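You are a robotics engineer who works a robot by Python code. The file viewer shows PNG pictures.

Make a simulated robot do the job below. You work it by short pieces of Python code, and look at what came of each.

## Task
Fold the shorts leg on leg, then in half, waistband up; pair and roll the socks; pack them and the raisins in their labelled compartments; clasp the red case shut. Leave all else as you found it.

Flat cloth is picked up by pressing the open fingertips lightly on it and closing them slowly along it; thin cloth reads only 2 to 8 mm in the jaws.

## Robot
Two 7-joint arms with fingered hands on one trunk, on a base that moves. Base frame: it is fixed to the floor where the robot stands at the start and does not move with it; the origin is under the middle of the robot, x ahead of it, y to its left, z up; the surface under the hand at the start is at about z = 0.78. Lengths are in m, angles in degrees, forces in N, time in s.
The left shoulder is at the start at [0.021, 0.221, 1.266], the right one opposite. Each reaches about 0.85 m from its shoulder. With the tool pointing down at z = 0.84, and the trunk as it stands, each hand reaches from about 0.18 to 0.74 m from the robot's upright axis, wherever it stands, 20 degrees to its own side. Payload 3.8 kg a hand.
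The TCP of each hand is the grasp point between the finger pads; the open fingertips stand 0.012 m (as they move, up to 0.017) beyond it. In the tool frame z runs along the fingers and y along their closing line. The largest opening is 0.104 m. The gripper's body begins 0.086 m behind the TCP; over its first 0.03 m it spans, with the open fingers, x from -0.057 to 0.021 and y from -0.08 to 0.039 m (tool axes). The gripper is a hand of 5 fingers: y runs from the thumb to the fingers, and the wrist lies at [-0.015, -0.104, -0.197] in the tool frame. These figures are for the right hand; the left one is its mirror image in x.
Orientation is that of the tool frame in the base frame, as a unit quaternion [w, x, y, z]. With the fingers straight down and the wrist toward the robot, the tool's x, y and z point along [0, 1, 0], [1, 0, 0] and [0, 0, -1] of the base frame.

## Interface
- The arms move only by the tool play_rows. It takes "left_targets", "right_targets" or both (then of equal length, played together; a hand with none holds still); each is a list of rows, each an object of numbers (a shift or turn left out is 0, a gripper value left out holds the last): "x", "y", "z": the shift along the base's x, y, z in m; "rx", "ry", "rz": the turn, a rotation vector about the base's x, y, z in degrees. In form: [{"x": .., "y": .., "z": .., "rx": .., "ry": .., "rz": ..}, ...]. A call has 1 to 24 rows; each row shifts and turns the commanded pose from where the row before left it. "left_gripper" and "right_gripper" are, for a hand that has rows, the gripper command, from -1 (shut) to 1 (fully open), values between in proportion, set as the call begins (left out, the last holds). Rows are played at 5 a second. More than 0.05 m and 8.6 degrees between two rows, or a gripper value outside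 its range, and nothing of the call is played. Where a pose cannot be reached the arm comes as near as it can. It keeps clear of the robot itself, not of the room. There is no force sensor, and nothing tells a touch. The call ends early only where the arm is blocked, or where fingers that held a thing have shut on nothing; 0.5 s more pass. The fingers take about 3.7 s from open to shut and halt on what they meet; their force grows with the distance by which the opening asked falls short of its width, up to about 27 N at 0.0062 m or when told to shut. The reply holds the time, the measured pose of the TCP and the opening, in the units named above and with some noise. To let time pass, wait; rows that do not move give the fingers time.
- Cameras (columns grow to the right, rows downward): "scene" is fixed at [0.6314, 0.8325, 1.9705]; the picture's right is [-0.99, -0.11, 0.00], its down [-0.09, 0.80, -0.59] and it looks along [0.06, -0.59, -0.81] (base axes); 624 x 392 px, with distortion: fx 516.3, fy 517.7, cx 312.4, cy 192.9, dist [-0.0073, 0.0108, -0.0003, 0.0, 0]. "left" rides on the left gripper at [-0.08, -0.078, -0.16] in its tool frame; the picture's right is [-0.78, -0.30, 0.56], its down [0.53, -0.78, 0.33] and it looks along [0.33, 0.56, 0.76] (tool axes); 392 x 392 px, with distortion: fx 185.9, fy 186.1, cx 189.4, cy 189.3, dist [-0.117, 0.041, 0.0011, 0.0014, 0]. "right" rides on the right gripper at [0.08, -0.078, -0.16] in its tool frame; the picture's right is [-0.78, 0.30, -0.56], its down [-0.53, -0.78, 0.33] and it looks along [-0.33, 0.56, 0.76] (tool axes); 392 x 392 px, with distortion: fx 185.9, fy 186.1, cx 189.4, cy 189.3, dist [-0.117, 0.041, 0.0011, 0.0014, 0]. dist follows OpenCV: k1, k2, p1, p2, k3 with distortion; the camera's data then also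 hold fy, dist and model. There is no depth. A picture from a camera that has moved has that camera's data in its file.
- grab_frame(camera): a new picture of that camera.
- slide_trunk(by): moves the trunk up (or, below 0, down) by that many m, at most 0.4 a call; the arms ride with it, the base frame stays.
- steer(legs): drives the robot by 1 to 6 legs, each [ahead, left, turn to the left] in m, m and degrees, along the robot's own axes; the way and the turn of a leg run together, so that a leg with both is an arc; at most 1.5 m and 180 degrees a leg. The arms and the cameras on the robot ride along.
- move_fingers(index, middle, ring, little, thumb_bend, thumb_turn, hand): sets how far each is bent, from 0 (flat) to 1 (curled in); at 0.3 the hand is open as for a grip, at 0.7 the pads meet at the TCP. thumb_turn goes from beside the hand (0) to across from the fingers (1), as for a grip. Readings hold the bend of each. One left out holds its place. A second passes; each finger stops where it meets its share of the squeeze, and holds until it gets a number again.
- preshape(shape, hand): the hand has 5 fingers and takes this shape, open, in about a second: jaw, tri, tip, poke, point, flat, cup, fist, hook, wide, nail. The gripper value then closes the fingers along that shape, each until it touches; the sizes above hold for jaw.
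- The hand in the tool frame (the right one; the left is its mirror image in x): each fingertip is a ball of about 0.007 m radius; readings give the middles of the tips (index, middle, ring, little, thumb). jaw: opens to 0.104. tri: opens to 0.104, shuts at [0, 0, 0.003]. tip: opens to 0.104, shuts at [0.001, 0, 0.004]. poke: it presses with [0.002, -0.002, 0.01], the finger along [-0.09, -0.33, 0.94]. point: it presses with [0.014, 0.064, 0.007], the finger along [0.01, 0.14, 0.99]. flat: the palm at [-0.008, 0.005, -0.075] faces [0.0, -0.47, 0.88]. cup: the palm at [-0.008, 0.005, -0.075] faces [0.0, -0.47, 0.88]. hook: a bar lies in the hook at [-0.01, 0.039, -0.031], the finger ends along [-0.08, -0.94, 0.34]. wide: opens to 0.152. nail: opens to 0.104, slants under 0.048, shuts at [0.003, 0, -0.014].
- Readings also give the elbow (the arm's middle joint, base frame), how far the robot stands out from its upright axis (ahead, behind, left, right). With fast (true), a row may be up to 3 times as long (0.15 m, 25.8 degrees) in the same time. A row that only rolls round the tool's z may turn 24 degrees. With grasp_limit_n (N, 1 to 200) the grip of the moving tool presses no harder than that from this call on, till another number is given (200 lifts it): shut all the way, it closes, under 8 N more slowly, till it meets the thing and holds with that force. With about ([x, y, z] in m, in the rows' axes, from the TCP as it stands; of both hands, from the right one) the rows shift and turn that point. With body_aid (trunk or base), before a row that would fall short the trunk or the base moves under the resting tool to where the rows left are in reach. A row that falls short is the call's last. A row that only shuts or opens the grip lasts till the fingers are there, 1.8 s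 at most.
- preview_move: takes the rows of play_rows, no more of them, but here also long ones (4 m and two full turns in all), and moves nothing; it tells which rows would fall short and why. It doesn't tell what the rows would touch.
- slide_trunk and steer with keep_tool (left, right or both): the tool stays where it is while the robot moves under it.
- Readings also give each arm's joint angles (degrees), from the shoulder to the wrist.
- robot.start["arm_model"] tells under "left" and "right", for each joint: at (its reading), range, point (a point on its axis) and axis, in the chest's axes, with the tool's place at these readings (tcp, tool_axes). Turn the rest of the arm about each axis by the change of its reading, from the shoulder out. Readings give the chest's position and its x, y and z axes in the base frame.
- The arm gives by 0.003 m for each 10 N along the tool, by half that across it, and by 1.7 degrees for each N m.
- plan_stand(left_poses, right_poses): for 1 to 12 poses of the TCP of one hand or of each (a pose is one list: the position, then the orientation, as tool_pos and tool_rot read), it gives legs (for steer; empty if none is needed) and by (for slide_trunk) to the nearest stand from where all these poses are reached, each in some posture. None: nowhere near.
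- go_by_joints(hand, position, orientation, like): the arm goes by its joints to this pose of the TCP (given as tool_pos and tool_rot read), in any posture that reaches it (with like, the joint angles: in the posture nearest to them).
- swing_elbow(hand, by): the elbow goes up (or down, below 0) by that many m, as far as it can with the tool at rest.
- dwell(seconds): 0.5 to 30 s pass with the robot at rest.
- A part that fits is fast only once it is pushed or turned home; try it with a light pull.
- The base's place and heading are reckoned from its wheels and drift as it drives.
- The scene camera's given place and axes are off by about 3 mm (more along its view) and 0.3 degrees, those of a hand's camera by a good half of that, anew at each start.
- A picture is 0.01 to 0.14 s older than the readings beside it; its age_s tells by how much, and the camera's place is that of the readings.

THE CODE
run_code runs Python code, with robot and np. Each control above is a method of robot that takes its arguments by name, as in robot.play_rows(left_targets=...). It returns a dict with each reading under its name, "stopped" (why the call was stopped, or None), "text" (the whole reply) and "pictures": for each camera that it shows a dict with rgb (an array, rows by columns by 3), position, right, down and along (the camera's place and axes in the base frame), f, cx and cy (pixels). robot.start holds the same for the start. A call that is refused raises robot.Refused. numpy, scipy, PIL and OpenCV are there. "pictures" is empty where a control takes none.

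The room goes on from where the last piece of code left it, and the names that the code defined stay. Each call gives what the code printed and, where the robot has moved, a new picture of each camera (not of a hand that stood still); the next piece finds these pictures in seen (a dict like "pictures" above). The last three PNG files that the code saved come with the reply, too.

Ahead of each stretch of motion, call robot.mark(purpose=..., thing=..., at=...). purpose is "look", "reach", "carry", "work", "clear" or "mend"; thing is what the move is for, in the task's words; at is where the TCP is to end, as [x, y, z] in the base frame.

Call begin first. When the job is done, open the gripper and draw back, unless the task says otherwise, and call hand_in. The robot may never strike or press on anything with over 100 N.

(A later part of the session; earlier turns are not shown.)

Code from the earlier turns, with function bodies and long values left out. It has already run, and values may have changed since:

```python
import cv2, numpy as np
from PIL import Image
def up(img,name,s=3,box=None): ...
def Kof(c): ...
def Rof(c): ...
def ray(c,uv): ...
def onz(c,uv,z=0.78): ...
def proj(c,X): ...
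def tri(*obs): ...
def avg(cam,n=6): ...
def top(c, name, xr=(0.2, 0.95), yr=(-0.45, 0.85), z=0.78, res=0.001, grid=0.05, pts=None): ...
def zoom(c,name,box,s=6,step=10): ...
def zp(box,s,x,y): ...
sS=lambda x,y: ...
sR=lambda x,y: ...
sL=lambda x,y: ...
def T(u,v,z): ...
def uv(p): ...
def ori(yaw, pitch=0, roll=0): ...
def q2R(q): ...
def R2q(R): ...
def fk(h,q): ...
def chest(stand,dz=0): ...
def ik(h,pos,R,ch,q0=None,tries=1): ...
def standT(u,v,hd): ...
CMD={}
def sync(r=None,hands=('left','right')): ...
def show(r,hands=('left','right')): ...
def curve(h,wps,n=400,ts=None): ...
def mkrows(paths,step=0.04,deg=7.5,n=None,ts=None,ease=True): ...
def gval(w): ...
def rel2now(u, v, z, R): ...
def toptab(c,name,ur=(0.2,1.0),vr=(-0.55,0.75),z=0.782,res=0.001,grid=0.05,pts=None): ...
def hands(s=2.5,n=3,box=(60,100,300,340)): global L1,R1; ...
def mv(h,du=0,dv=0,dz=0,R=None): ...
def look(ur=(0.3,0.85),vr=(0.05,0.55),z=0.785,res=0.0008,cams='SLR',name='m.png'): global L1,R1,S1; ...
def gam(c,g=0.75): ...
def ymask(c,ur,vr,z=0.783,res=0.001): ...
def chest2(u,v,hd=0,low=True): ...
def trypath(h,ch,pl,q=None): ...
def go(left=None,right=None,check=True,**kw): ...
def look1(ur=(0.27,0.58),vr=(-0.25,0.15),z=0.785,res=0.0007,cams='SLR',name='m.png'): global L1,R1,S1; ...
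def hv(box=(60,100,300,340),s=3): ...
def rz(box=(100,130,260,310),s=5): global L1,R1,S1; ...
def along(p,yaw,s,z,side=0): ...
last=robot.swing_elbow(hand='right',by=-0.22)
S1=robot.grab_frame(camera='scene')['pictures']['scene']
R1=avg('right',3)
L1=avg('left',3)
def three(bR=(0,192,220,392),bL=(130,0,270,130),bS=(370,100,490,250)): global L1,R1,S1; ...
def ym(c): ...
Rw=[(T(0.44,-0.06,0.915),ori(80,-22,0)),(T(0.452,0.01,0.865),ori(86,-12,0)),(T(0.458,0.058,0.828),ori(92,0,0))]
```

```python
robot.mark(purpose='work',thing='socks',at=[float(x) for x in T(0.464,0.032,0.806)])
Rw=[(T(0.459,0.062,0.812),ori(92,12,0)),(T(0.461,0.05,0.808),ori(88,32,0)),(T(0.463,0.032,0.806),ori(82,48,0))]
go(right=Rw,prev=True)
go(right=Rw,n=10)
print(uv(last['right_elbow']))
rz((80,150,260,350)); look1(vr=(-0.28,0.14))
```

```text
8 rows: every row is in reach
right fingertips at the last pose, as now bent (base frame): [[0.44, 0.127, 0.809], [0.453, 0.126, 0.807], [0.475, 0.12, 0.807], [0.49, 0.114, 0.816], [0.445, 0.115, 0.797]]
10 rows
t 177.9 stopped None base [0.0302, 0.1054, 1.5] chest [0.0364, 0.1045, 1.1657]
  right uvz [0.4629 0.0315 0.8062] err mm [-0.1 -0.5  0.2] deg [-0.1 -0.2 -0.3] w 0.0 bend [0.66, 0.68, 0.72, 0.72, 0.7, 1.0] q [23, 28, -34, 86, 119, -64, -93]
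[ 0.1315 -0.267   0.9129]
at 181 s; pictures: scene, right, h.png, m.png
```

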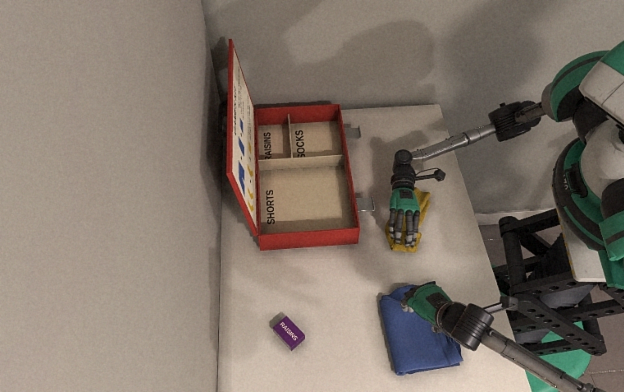

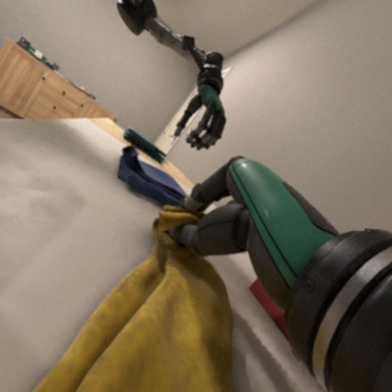

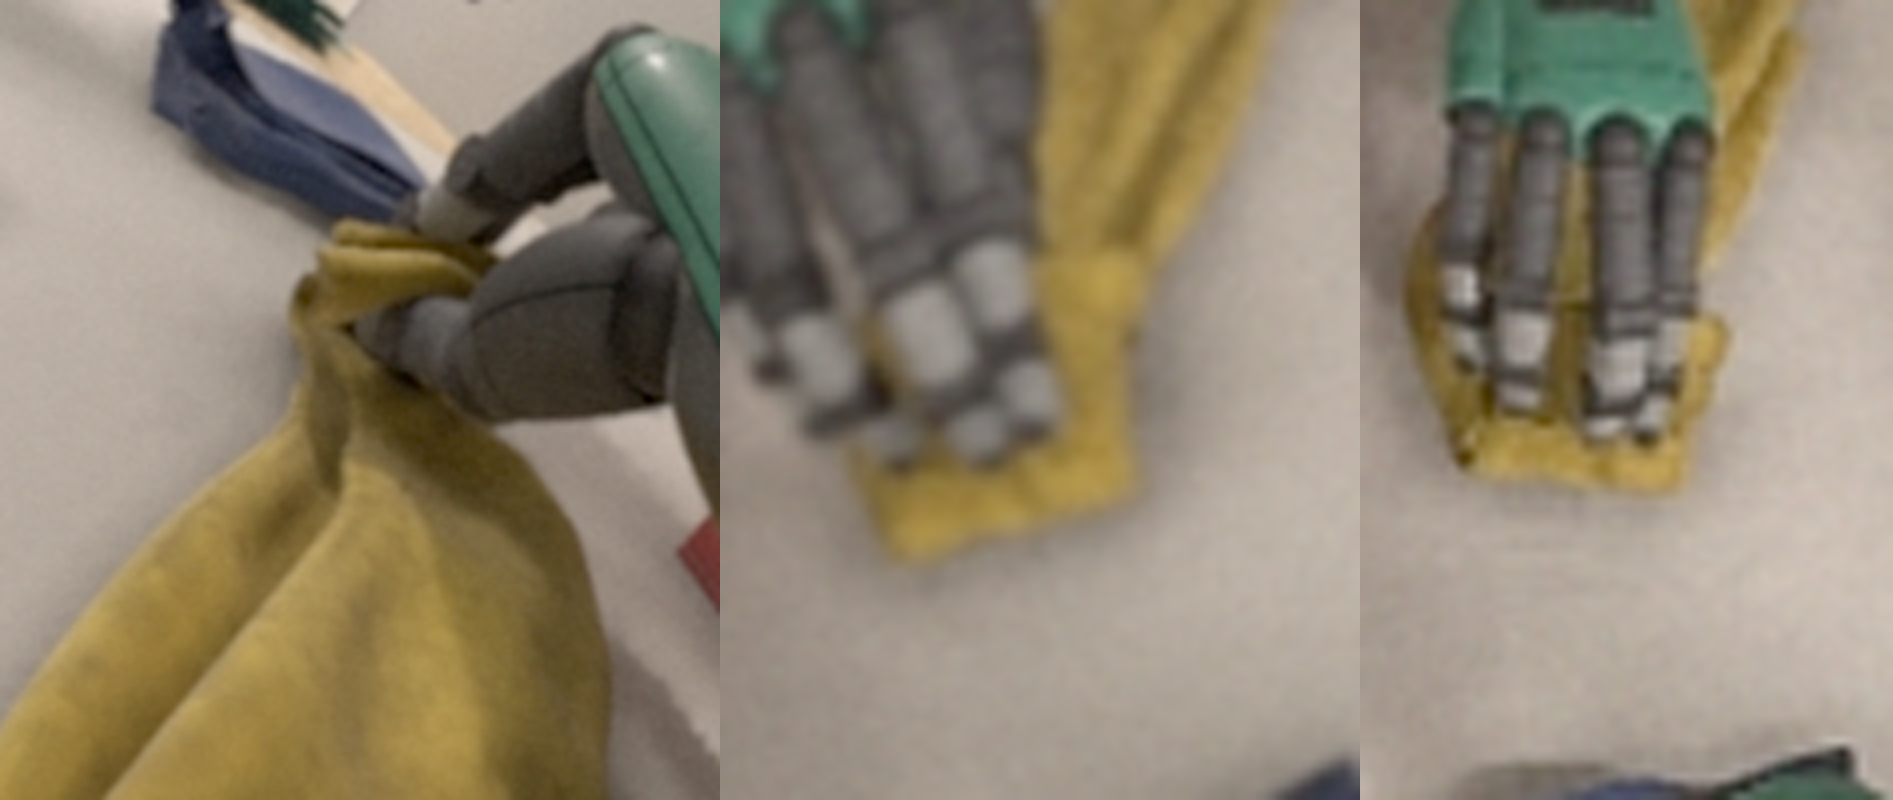

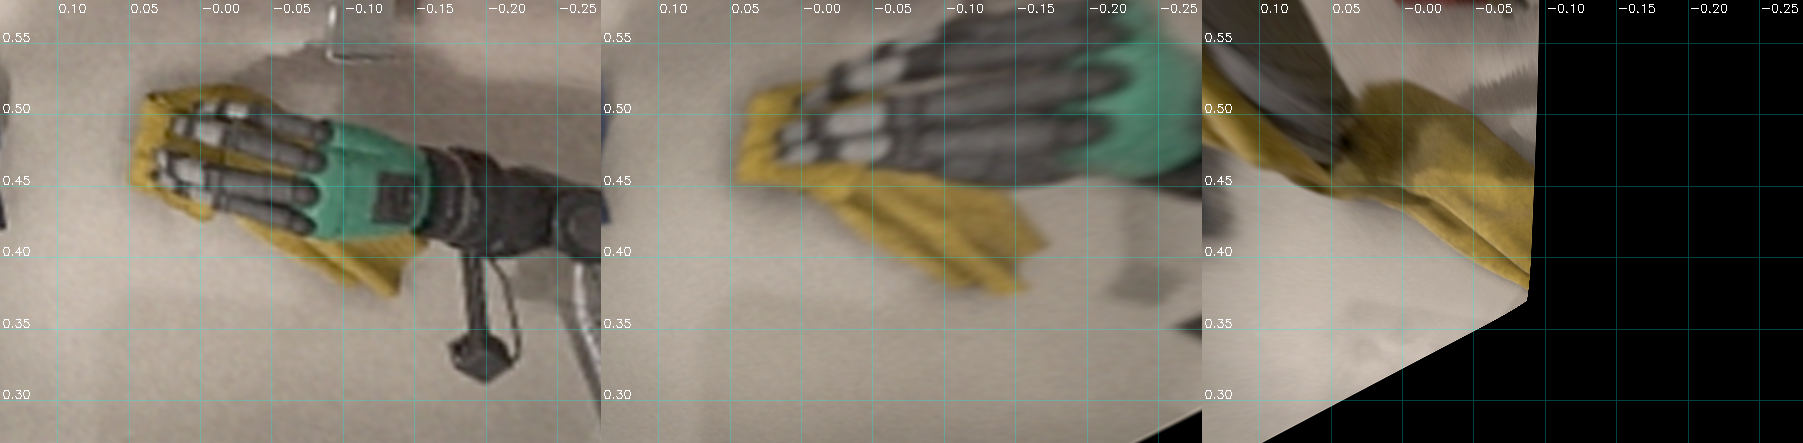

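```python
p0=CMD['right'][0].copy()
go(right=[(along(p0,80,-0.003,0.8075),ori(82,46,0))],rw=0.014,n=4,ease=False,quiet=True)
go(right=[(along(p0,78,-0.022,0.8085),ori(80,40,0)),(along(p0,78,-0.036,0.805),ori(78,22,0))],rw=0.032,n=9,ease=False)
rz((80,150,260,350)); look1(vr=(-0.28,0.14))
```

```text
9 rows
t 184.6 stopped None base [0.0302, 0.1054, 1.5] chest [0.0363, 0.1047, 1.166]
  right uvz [ 0.4558 -0.0041  0.8055] err mm [ 0.3 -0.9  0.5] deg [ 0.  -0.2 -0.2] w 0.0318 bend [0.58, 0.58, 0.58, 0.58, 0.57, 1.0] q [31, 42, -43, 103, 95, -55, -63]
at 185 s; pictures: scene, right, h.png, m.png
```

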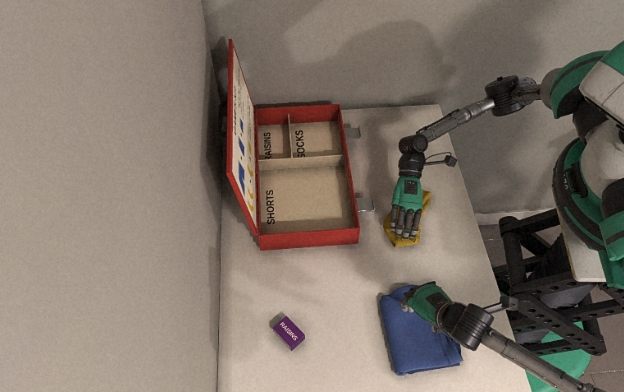

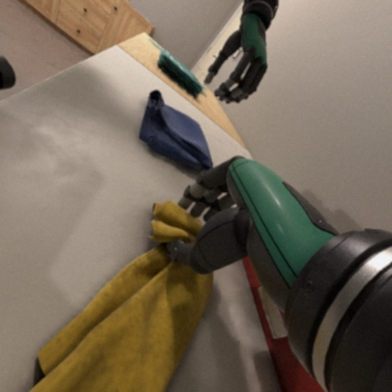

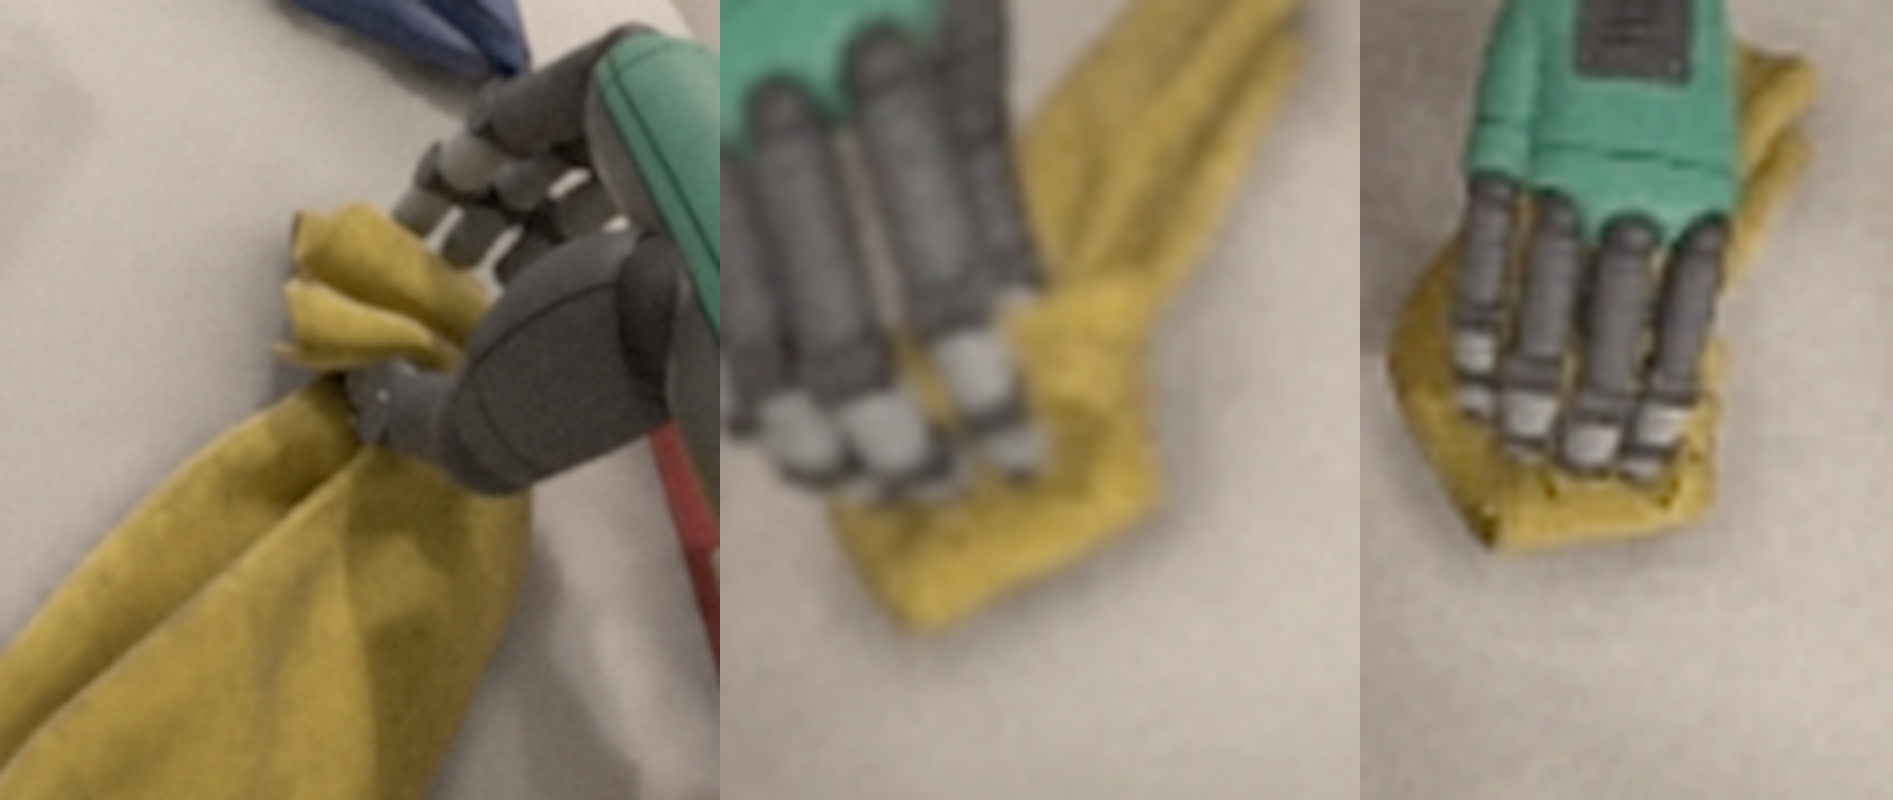

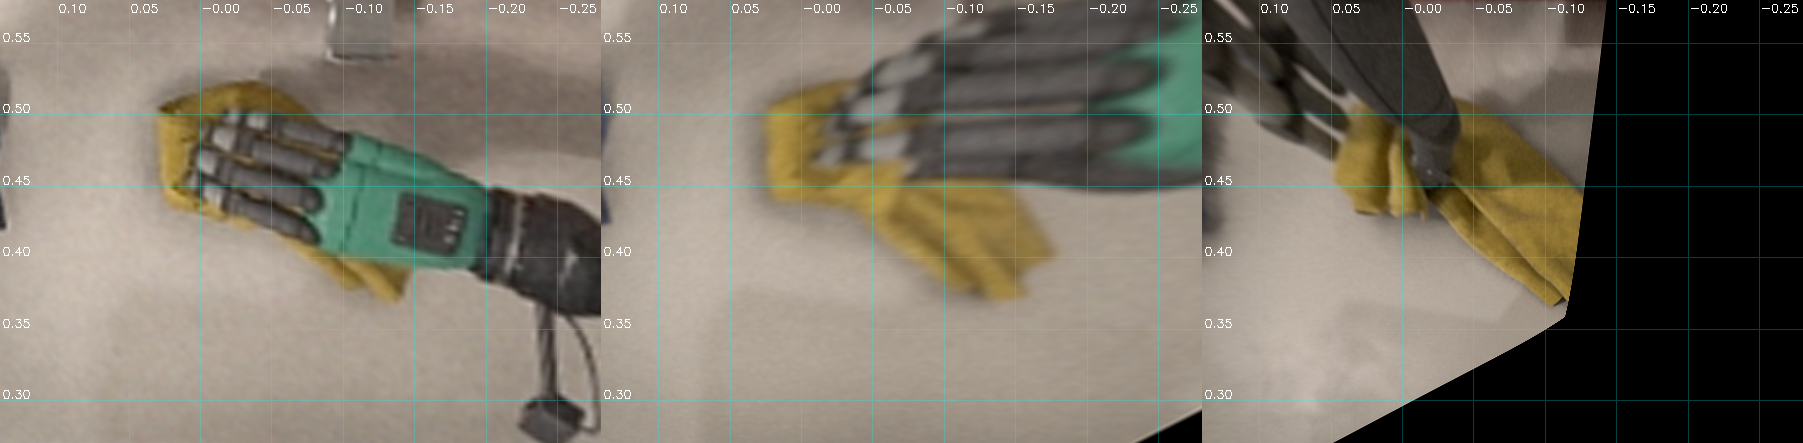

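```python
p0=CMD['right'][0].copy()
go(right=[(along(p0,72,-0.017,0.806),ori(75,12,0))],rw=0.062,n=7,ease=False)
R1=avg('right',3);L1=avg('left',3);S1=avg('scene',3)
a=zoom(gam(R1,0.65),None,(130,170,220,270),8); b=zoom(gam(L1,0.7),None,(195,70,245,130),13); c=zoom(gam(S1,0.7),None,(380,205,430,265),13)
Image.fromarray(np.hstack([a[:780],b,c])).save('a.png')
```

```text
7 rows
t 186.3 stopped None base [0.0302, 0.1054, 1.5] chest [0.0363, 0.1046, 1.166]
  right uvz [ 0.4503 -0.0199  0.8059] err mm [ 0.  -0.5 -0.1] deg [-0.1 -0.3 -0.1] w 0.061 bend [0.46, 0.47, 0.46, 0.46, 0.48, 1.0] q [35, 44, -47, 108, 84, -57, -48]
at 186 s; pictures: scene, right
```

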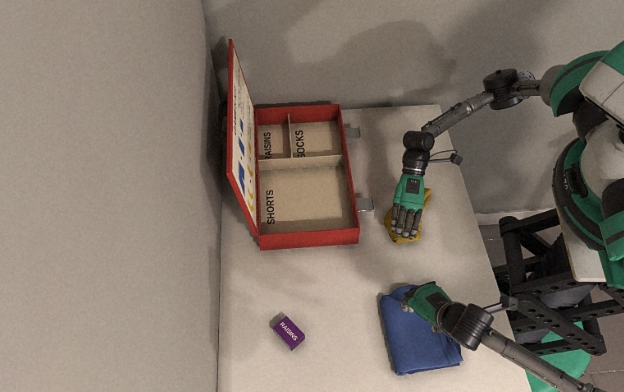

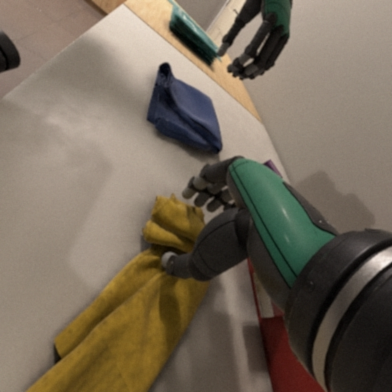

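```python
def close3(p=None,name='close.png',hR=45,hL=28,hS=28):
    p=CMD['right'][0] if p is None else p; ims=[]
    for c,hw in ((R1,hR),(L1,hL),(S1,hS)):
        x,y=proj(c,p)[0]; H,W=c['rgb'].shape[:2]; x=int(np.clip(x,hw,W-hw)); y=int(np.clip(y,hw,H-hw))
        ims.append(zoom(gam(c,0.68),None,(x-hw,y-hw,x+hw,y+hw),int(round(320/hw))))
    H=max(i.shape[0] for i in ims); Image.fromarray(np.hstack([np.pad(i,((0,H-i.shape[0]),(0,0),(0,0))) for i in ims])).save(name)
def snap(n=2):
    global L1,R1,S1
    L1=avg('left',n);R1=avg('right',n);S1=avg('scene',n)
close3(T(0.455,0.0,0.8)); print(uv(R1['position']))
look1(vr=(-0.22,0.1),ur=(0.33,0.55),res=0.0005)
```

```text
[ 0.3434 -0.1042  0.9457]
at 186 s; pictures: close.png, m.png
```

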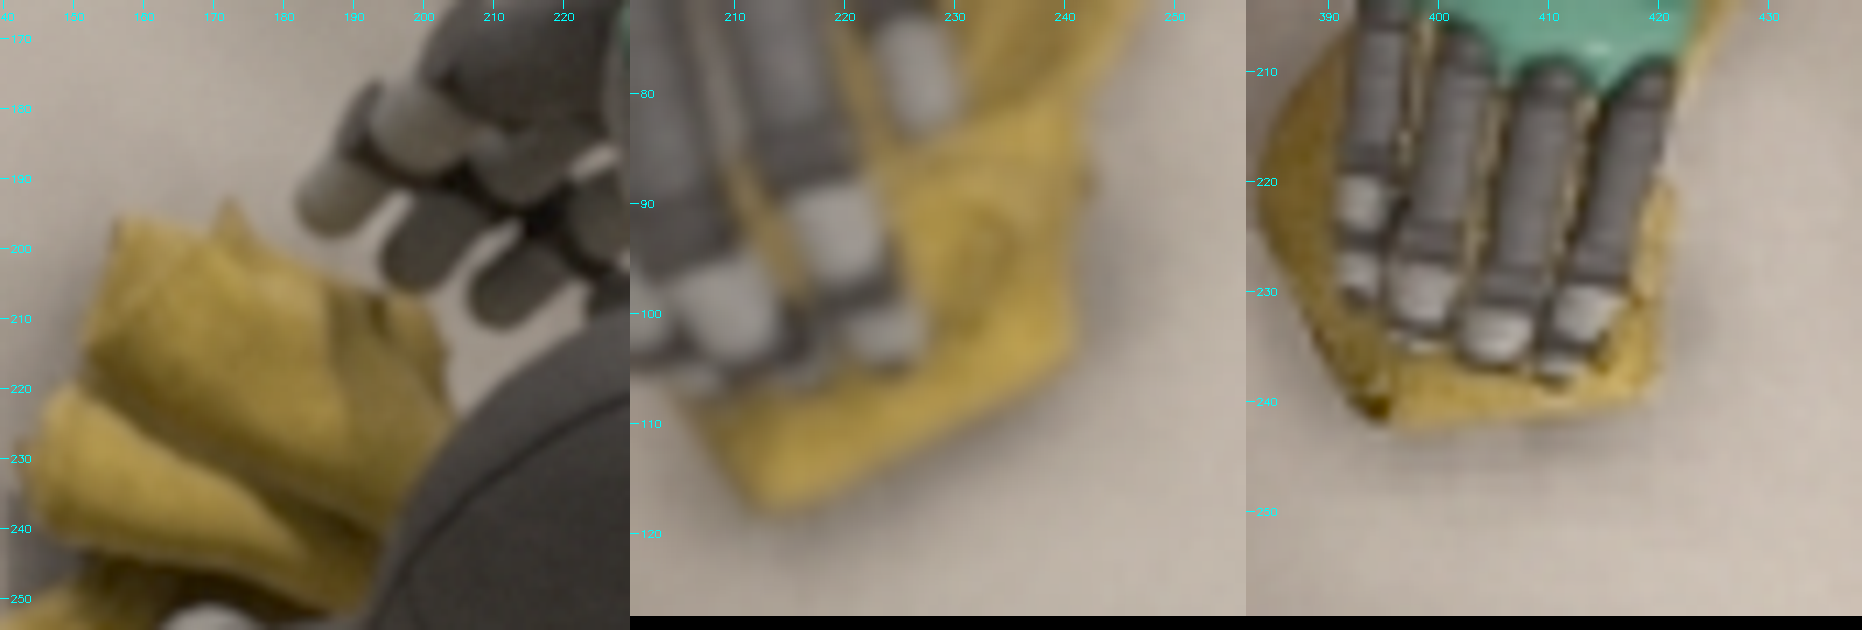

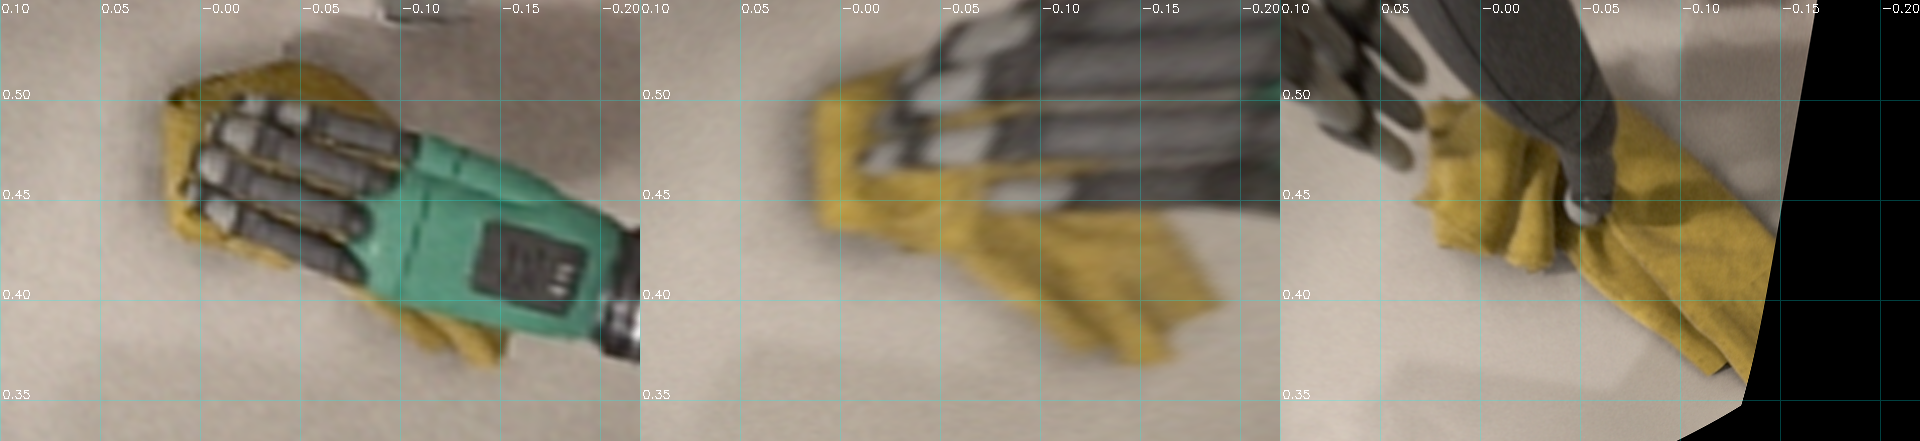

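```python
def FT(F,Tt):
    # right hand pose from wanted tip centres: F (between index and middle) and thumb, in table axes (u,v,z)
    F=T(*F);Tt=T(*Tt); dv=F-Tt; dist=np.linalg.norm(dv); q=uv(dv)
    yaw=np.degrees(np.arctan2(q[1],q[0])); pitch=np.degrees(np.arcsin((dv[2]+0.001)/dist))
    R=ori(yaw,pitch,0); tcp=(F+Tt)/2-R.apply([0,0,0.0035])
    return (tcp,R),dist-0.0145,round(yaw,1),round(pitch,1)
def pt(p,yaw,s,z): a=np.radians(yaw); return (p[0]+s*np.cos(a),p[1]+s*np.sin(a),z)
F0=(0.462,0.023,0); yw=68
A1=FT(pt(F0,yw,0,0.814),pt(F0,yw,-0.112,0.808)); A2=FT(pt(F0,yw,0,0.7985),pt(F0,yw,-0.112,0.790))
print(A1[1:],A2[1:],uv(A2[0][0]))
go(right=[mv('right',dz=0.007,R=ori(73,6,0)),A1[0],A2[0]],ts=[0.15,0.7,1],rw=A2[1],n=11,ease=False)
print(last['right_fingertips'])
snap(1); close3(T(0.45,-0.01,0.8),hR=60,hL=32,hS=32)
```

```text
(np.float64(0.09766059914247963), np.float64(68.0), np.float64(3.6)) (np.float64(0.0978220815334189), np.float64(68.0), np.float64(4.9)) [ 0.4409 -0.0292  0.7977]
11 rows
t 189.0 stopped None base [0.0302, 0.1054, 1.6] chest [0.0362, 0.1046, 1.166]
  right uvz [ 0.4402 -0.029   0.7979] err mm [-0.7  0.2  0.2] deg [-0.2 -0.4  0.1] w 0.0953 bend [0.33, 0.32, 0.32, 0.34, 0.34, 0.97] q [35, 46, -49, 113, 72, -58, -33]
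[[0.006, 0.0559, 0.0037], [-0.011, 0.0554, 0.004], [-0.0277, 0.0558, 0.0004], [-0.0432, 0.0545, -0.0168], [0.0004, -0.0567, 0.0023]]
at 189 s; pictures: scene, right, close.png
```

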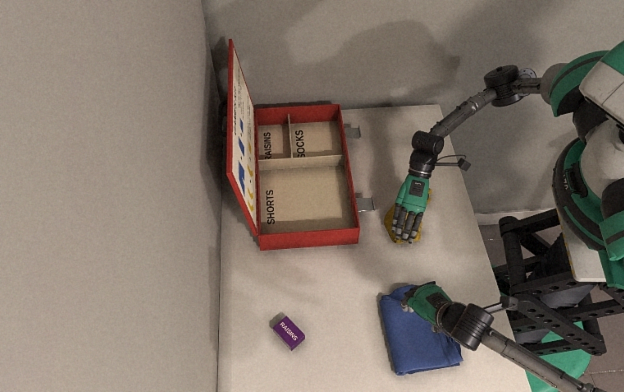

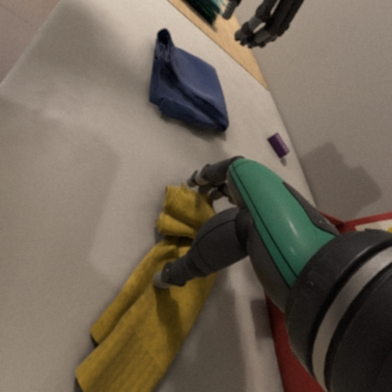

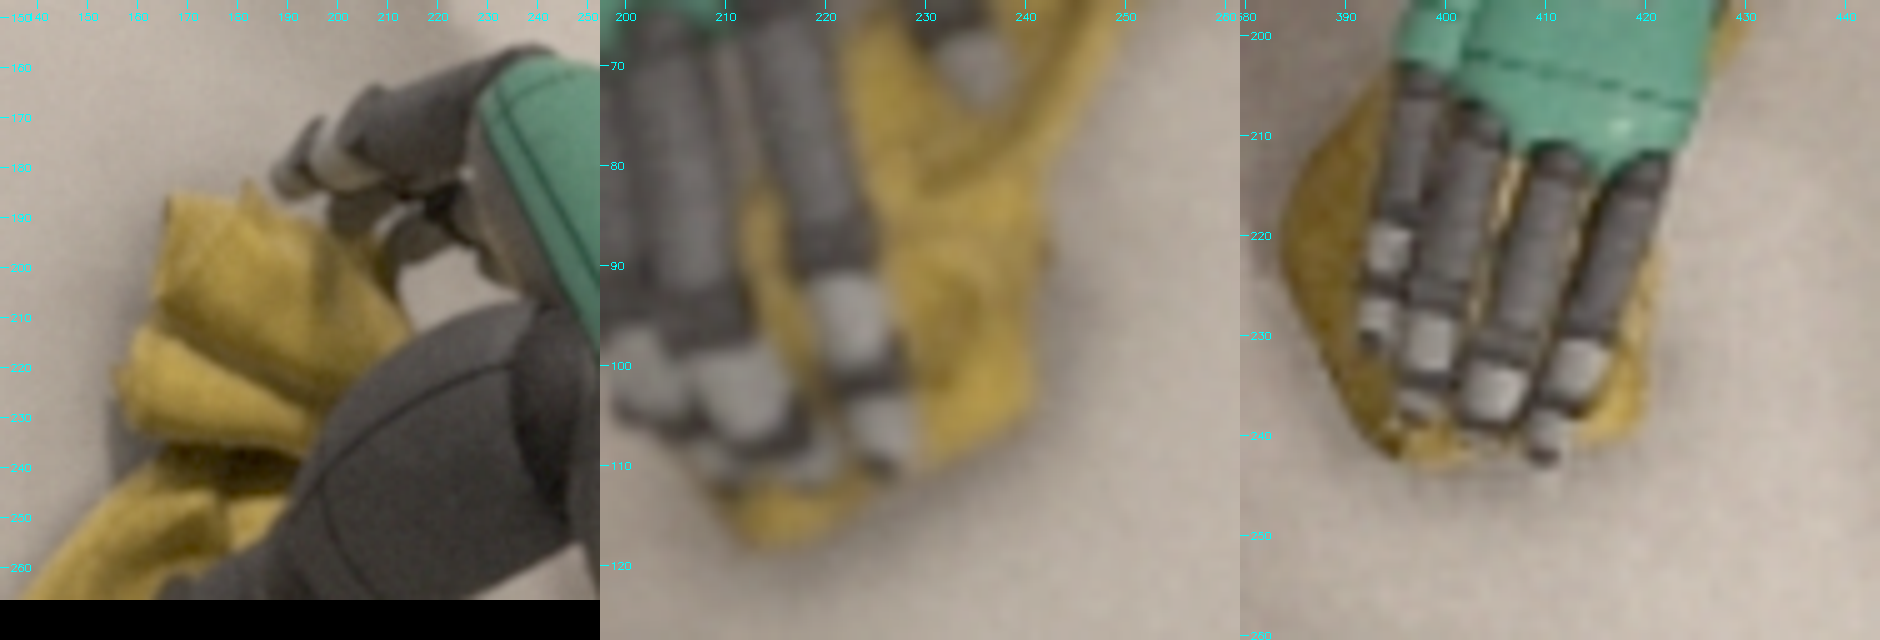

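```python
Tp=pt(F0,yw,-0.112,0.790)
W=[FT(pt(F0,yw,-s,z),Tp) for s,z in ((0.017,0.800),(0.035,0.802),(0.052,0.803))]
go(right=[w[0] for w in W],ts=[1,2,3],rw=W[-1][1],n=9,ease=False)
snap(1); close3(T(0.44,-0.03,0.8),hR=60,hL=32,hS=32)
```

```text
9 rows
t 191.1 stopped None base [0.0302, 0.1054, 1.5] chest [0.0361, 0.1045, 1.1662]
  right uvz [ 0.4301 -0.0546  0.8   ] err mm [-0.9 -0.8  0.1] deg [-0.3 -0.2 -0.1] w 0.0467 bend [0.52, 0.52, 0.52, 0.52, 0.52, 1.0] q [29, 54, -44, 114, 86, -49, -46]
at 191 s; pictures: scene, right, close.png
```

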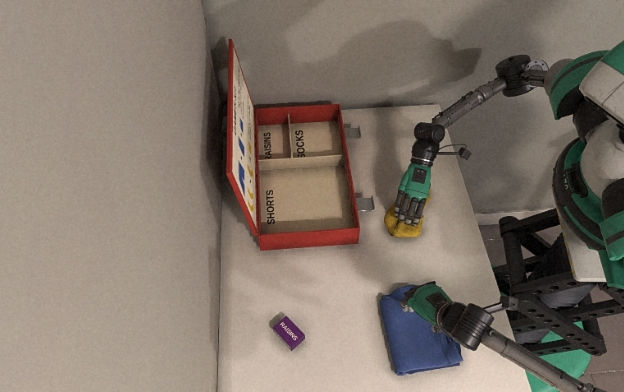

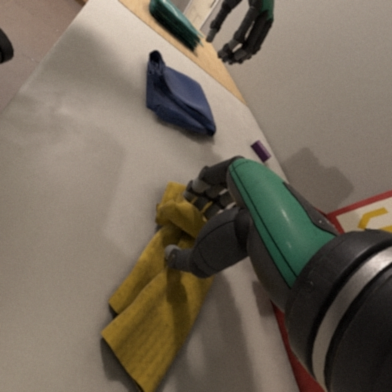

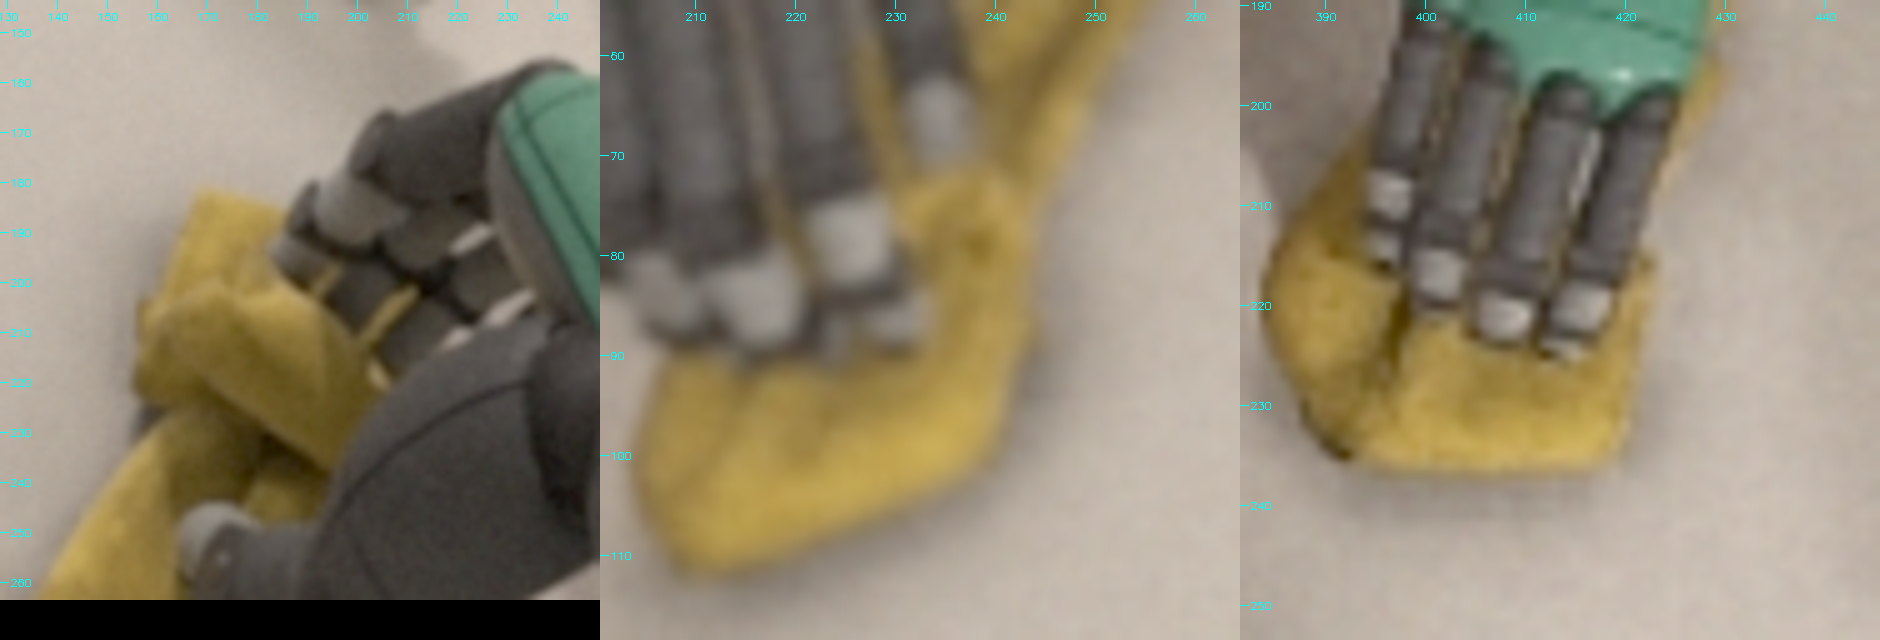

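```python
W=[FT(pt(F0,yw,-s,z),Tp) for s,z in ((0.064,0.803),(0.077,0.802))]
go(right=[w[0] for w in W],ts=[1,2],rw=W[-1][1],n=5,ease=False)
snap(1); close3(T(0.435,-0.045,0.8),hR=55,hL=32,hS=32)
```

```text
5 rows
t 192.7 stopped None base [0.0302, 0.1054, 1.6] chest [0.0362, 0.1045, 1.1662]
  right uvz [ 0.4259 -0.0662  0.7993] err mm [-0.2 -0.4  0. ] deg [ 0.1 -0.3 -0.3] w 0.0152 bend [0.69, 0.66, 0.66, 0.67, 0.65, 1.0] q [21, 56, -39, 112, 99, -44, -61]
at 193 s; pictures: scene, right, close.png
```

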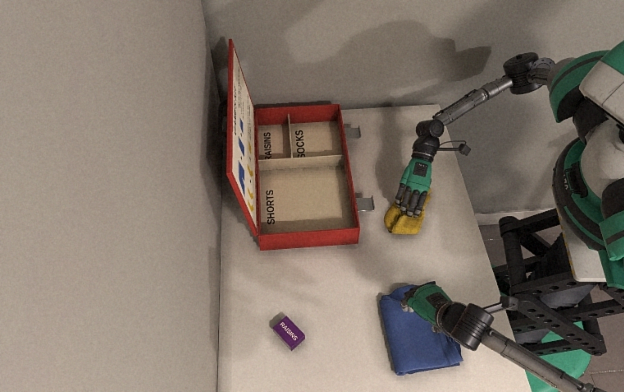

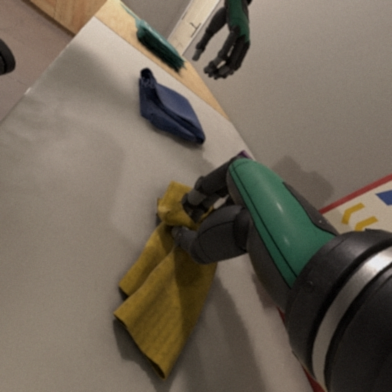

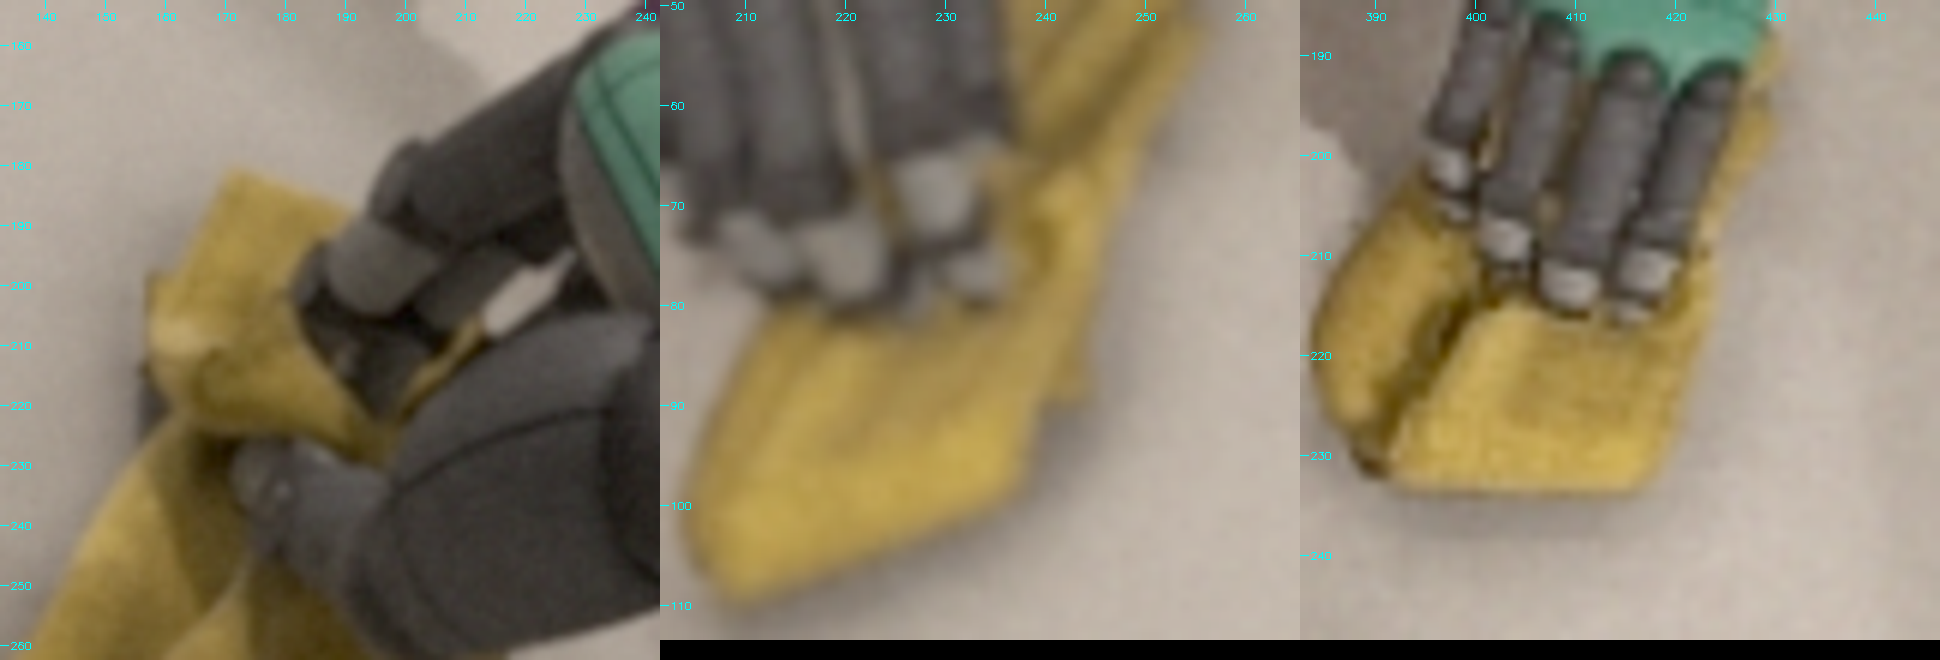

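```python
snap(4)
for a,b in (((157.5,198),(244.5,89)),((157,214),(245,80)),((172,181),(236,98)),((160,207),(240,68))):
    X,e=tri((R1,a),(L1,b)); print(uv(X),e)
Rm=q2R(last['right_tool_rot']); P_=np.array(last['right_tool_pos'])
print([uv(P_+Rm.apply(t)).tolist() for t in last['right_fingertips']])
toptab(gam(R1),'a.png',(0.34,0.53),(-0.2,0.04),0.792,0.00025,0.01)
zoom(gam(R1,0.6),'b.png',(140,165,215,250),12)
```

```text
[ 0.4152 -0.0259  0.7828] [0.0067, 0.0067]
[ 0.4091 -0.0503  0.7847] [0.006, 0.006]
[0.4351 0.0009 0.7929] [0.0072, 0.0072]
[ 0.404  -0.0584  0.8078] [0.0119, 0.0119]
[[0.425, -0.0537, 0.8004], [0.4418, -0.0571, 0.8013], [0.4558, -0.0664, 0.8024], [0.4689, -0.0739, 0.8153], [0.4238, -0.0694, 0.7981]]
at 193 s; pictures: a.png, b.png
```

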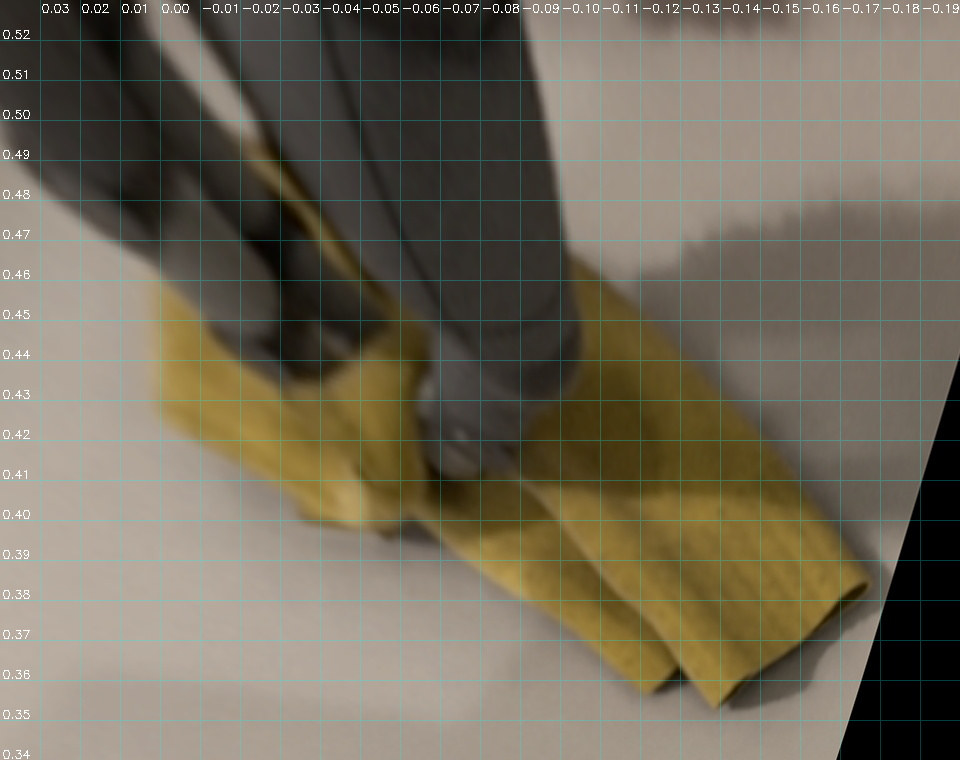

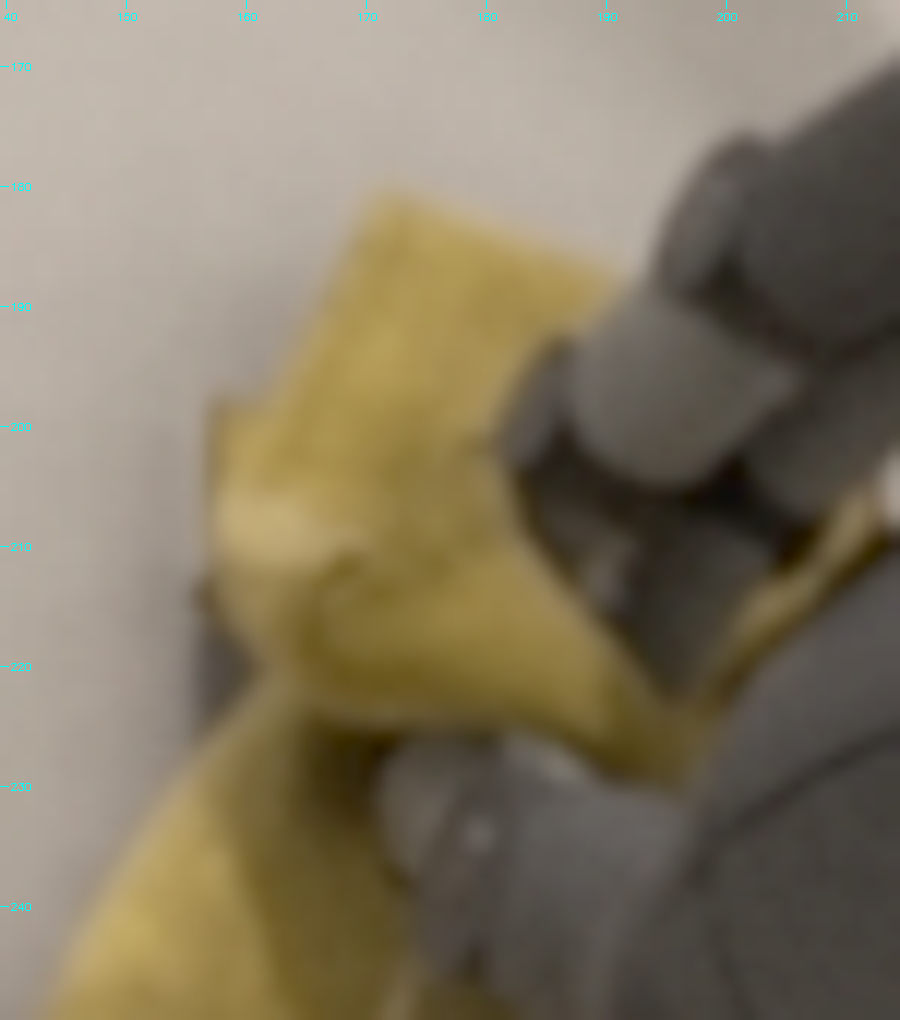

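```python
robot.mark(purpose='mend',thing='socks toes',at=[float(x) for x in T(0.47,0.07,0.805)])
W=FT((0.433,-0.046,0.7975),(0.420,-0.083,0.7925)); print(W[1:],uv(W[0][0]))
go(right=[W[0],W[0]],ts=[0.7,1],rw=W[1],n=6,ease=False,quiet=True)
W2=FT((0.432,-0.049,0.797),(0.426,-0.066,0.7925)); print(W2[1:])
go(right=[W2[0],W2[0]],ts=[0.7,1],rw=0,n=8,ease=False,quiet=True); print(last['right_fingertips'])
go(right=[(T(0.434,-0.048,0.82),ori(73,10,0)),(T(0.446,-0.015,0.848),ori(78,5,0))],n=7)
snap(1); close3(T(0.44,-0.02,0.82),hR=70,hL=36,hS=36)
```

```text
(np.float64(0.025034794801541596), np.float64(70.6), np.float64(8.7)) [ 0.4263 -0.065   0.7985]
(np.float64(0.004080904176062052), np.float64(70.6), np.float64(17.2))
[[0.0077, 0.0031, 0.0039], [-0.0101, 0.0022, 0.0043], [-0.0283, -0.0014, 0.001], [-0.0429, 0.0017, -0.0129], [0.0001, -0.0086, 0.0046]]
7 rows
t 198.3 stopped None base [0.0302, 0.1054, 1.5] chest [0.0364, 0.1048, 1.1662]
  right uvz [ 0.445  -0.0154  0.848 ] err mm [-1.  -0.4  0. ] deg [ 0.2 -0.2 -0. ] w 0.0 bend [0.7, 0.71, 0.72, 0.71, 0.7, 1.0] q [44, 44, -50, 112, 81, -67, -39]
at 198 s; pictures: scene, right, close.png
```

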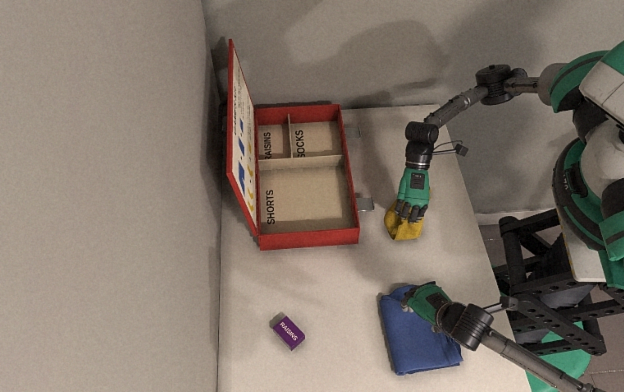

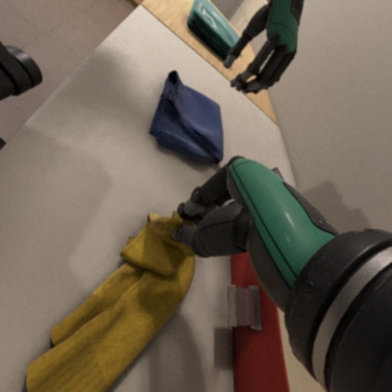

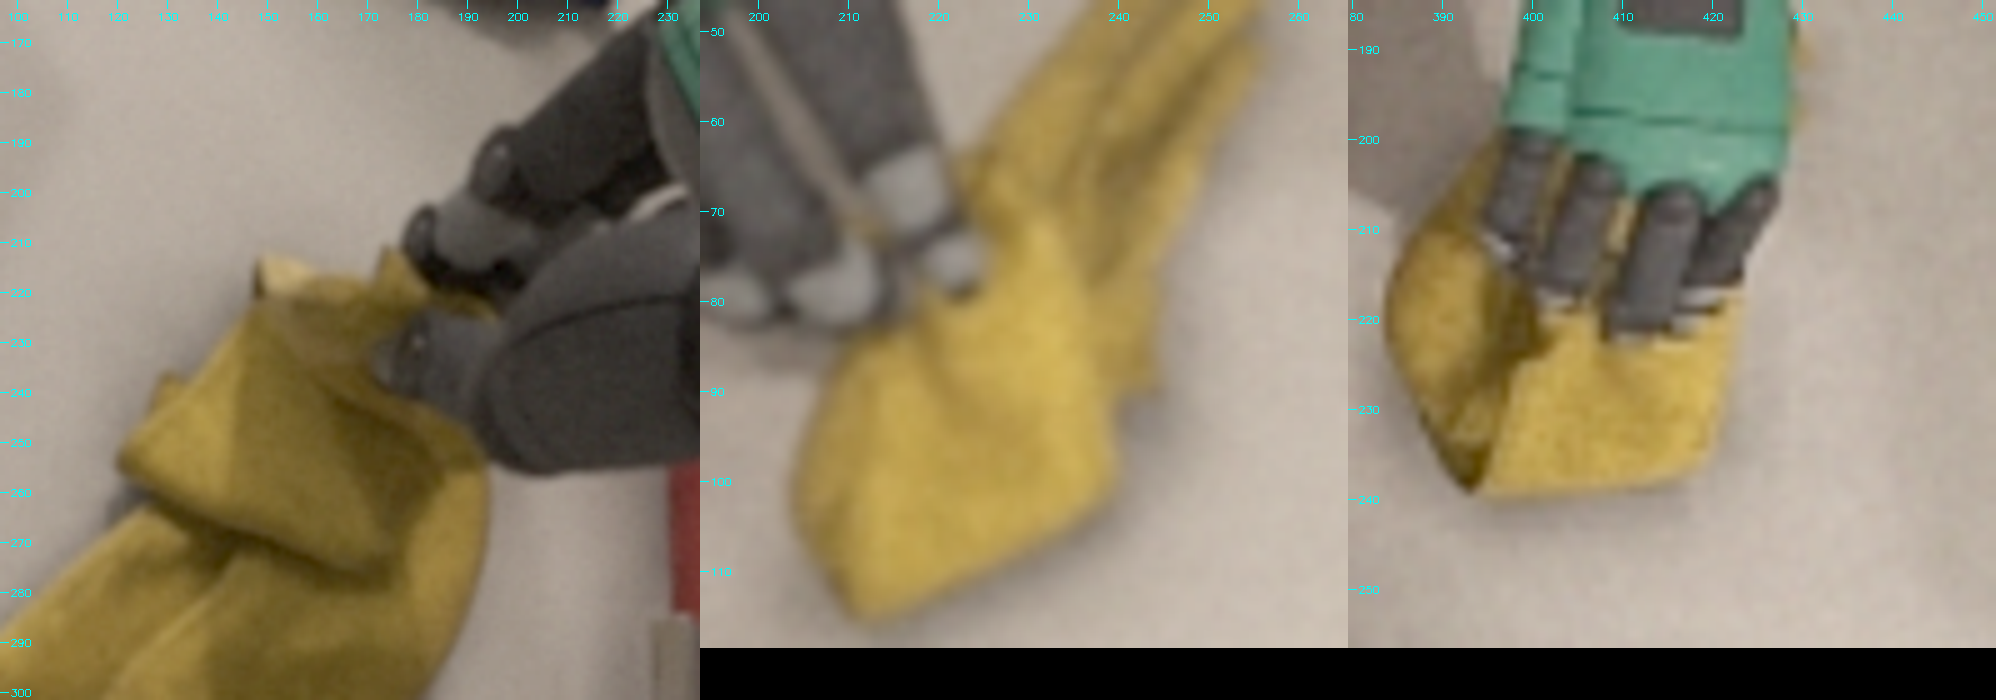

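```python
go(right=[(T(0.455,0.035,0.85),ori(85,0,0)),(T(0.46,0.075,0.825),ori(92,0,0)),(T(0.46,0.088,0.803),ori(94,8,0))],n=9)
snap(1); close3(T(0.46,0.04,0.79),hR=80,hL=40,hS=40); look1(vr=(-0.22,0.16),ur=(0.33,0.55),res=0.0006)
```

```text
9 rows
t 200.5 stopped None base [0.0302, 0.1054, 1.6] chest [0.0362, 0.1045, 1.1662]
  right uvz [0.4598 0.0878 0.8025] err mm [-0.2 -0.2 -0.5] deg [ 0.  -0.3 -0.4] w 0.0 bend [0.7, 0.71, 0.72, 0.71, 0.7, 1.0] q [48, 24, -59, 94, 82, -68, -54]
at 205 s; pictures: scene, right, close.png, m.png
```

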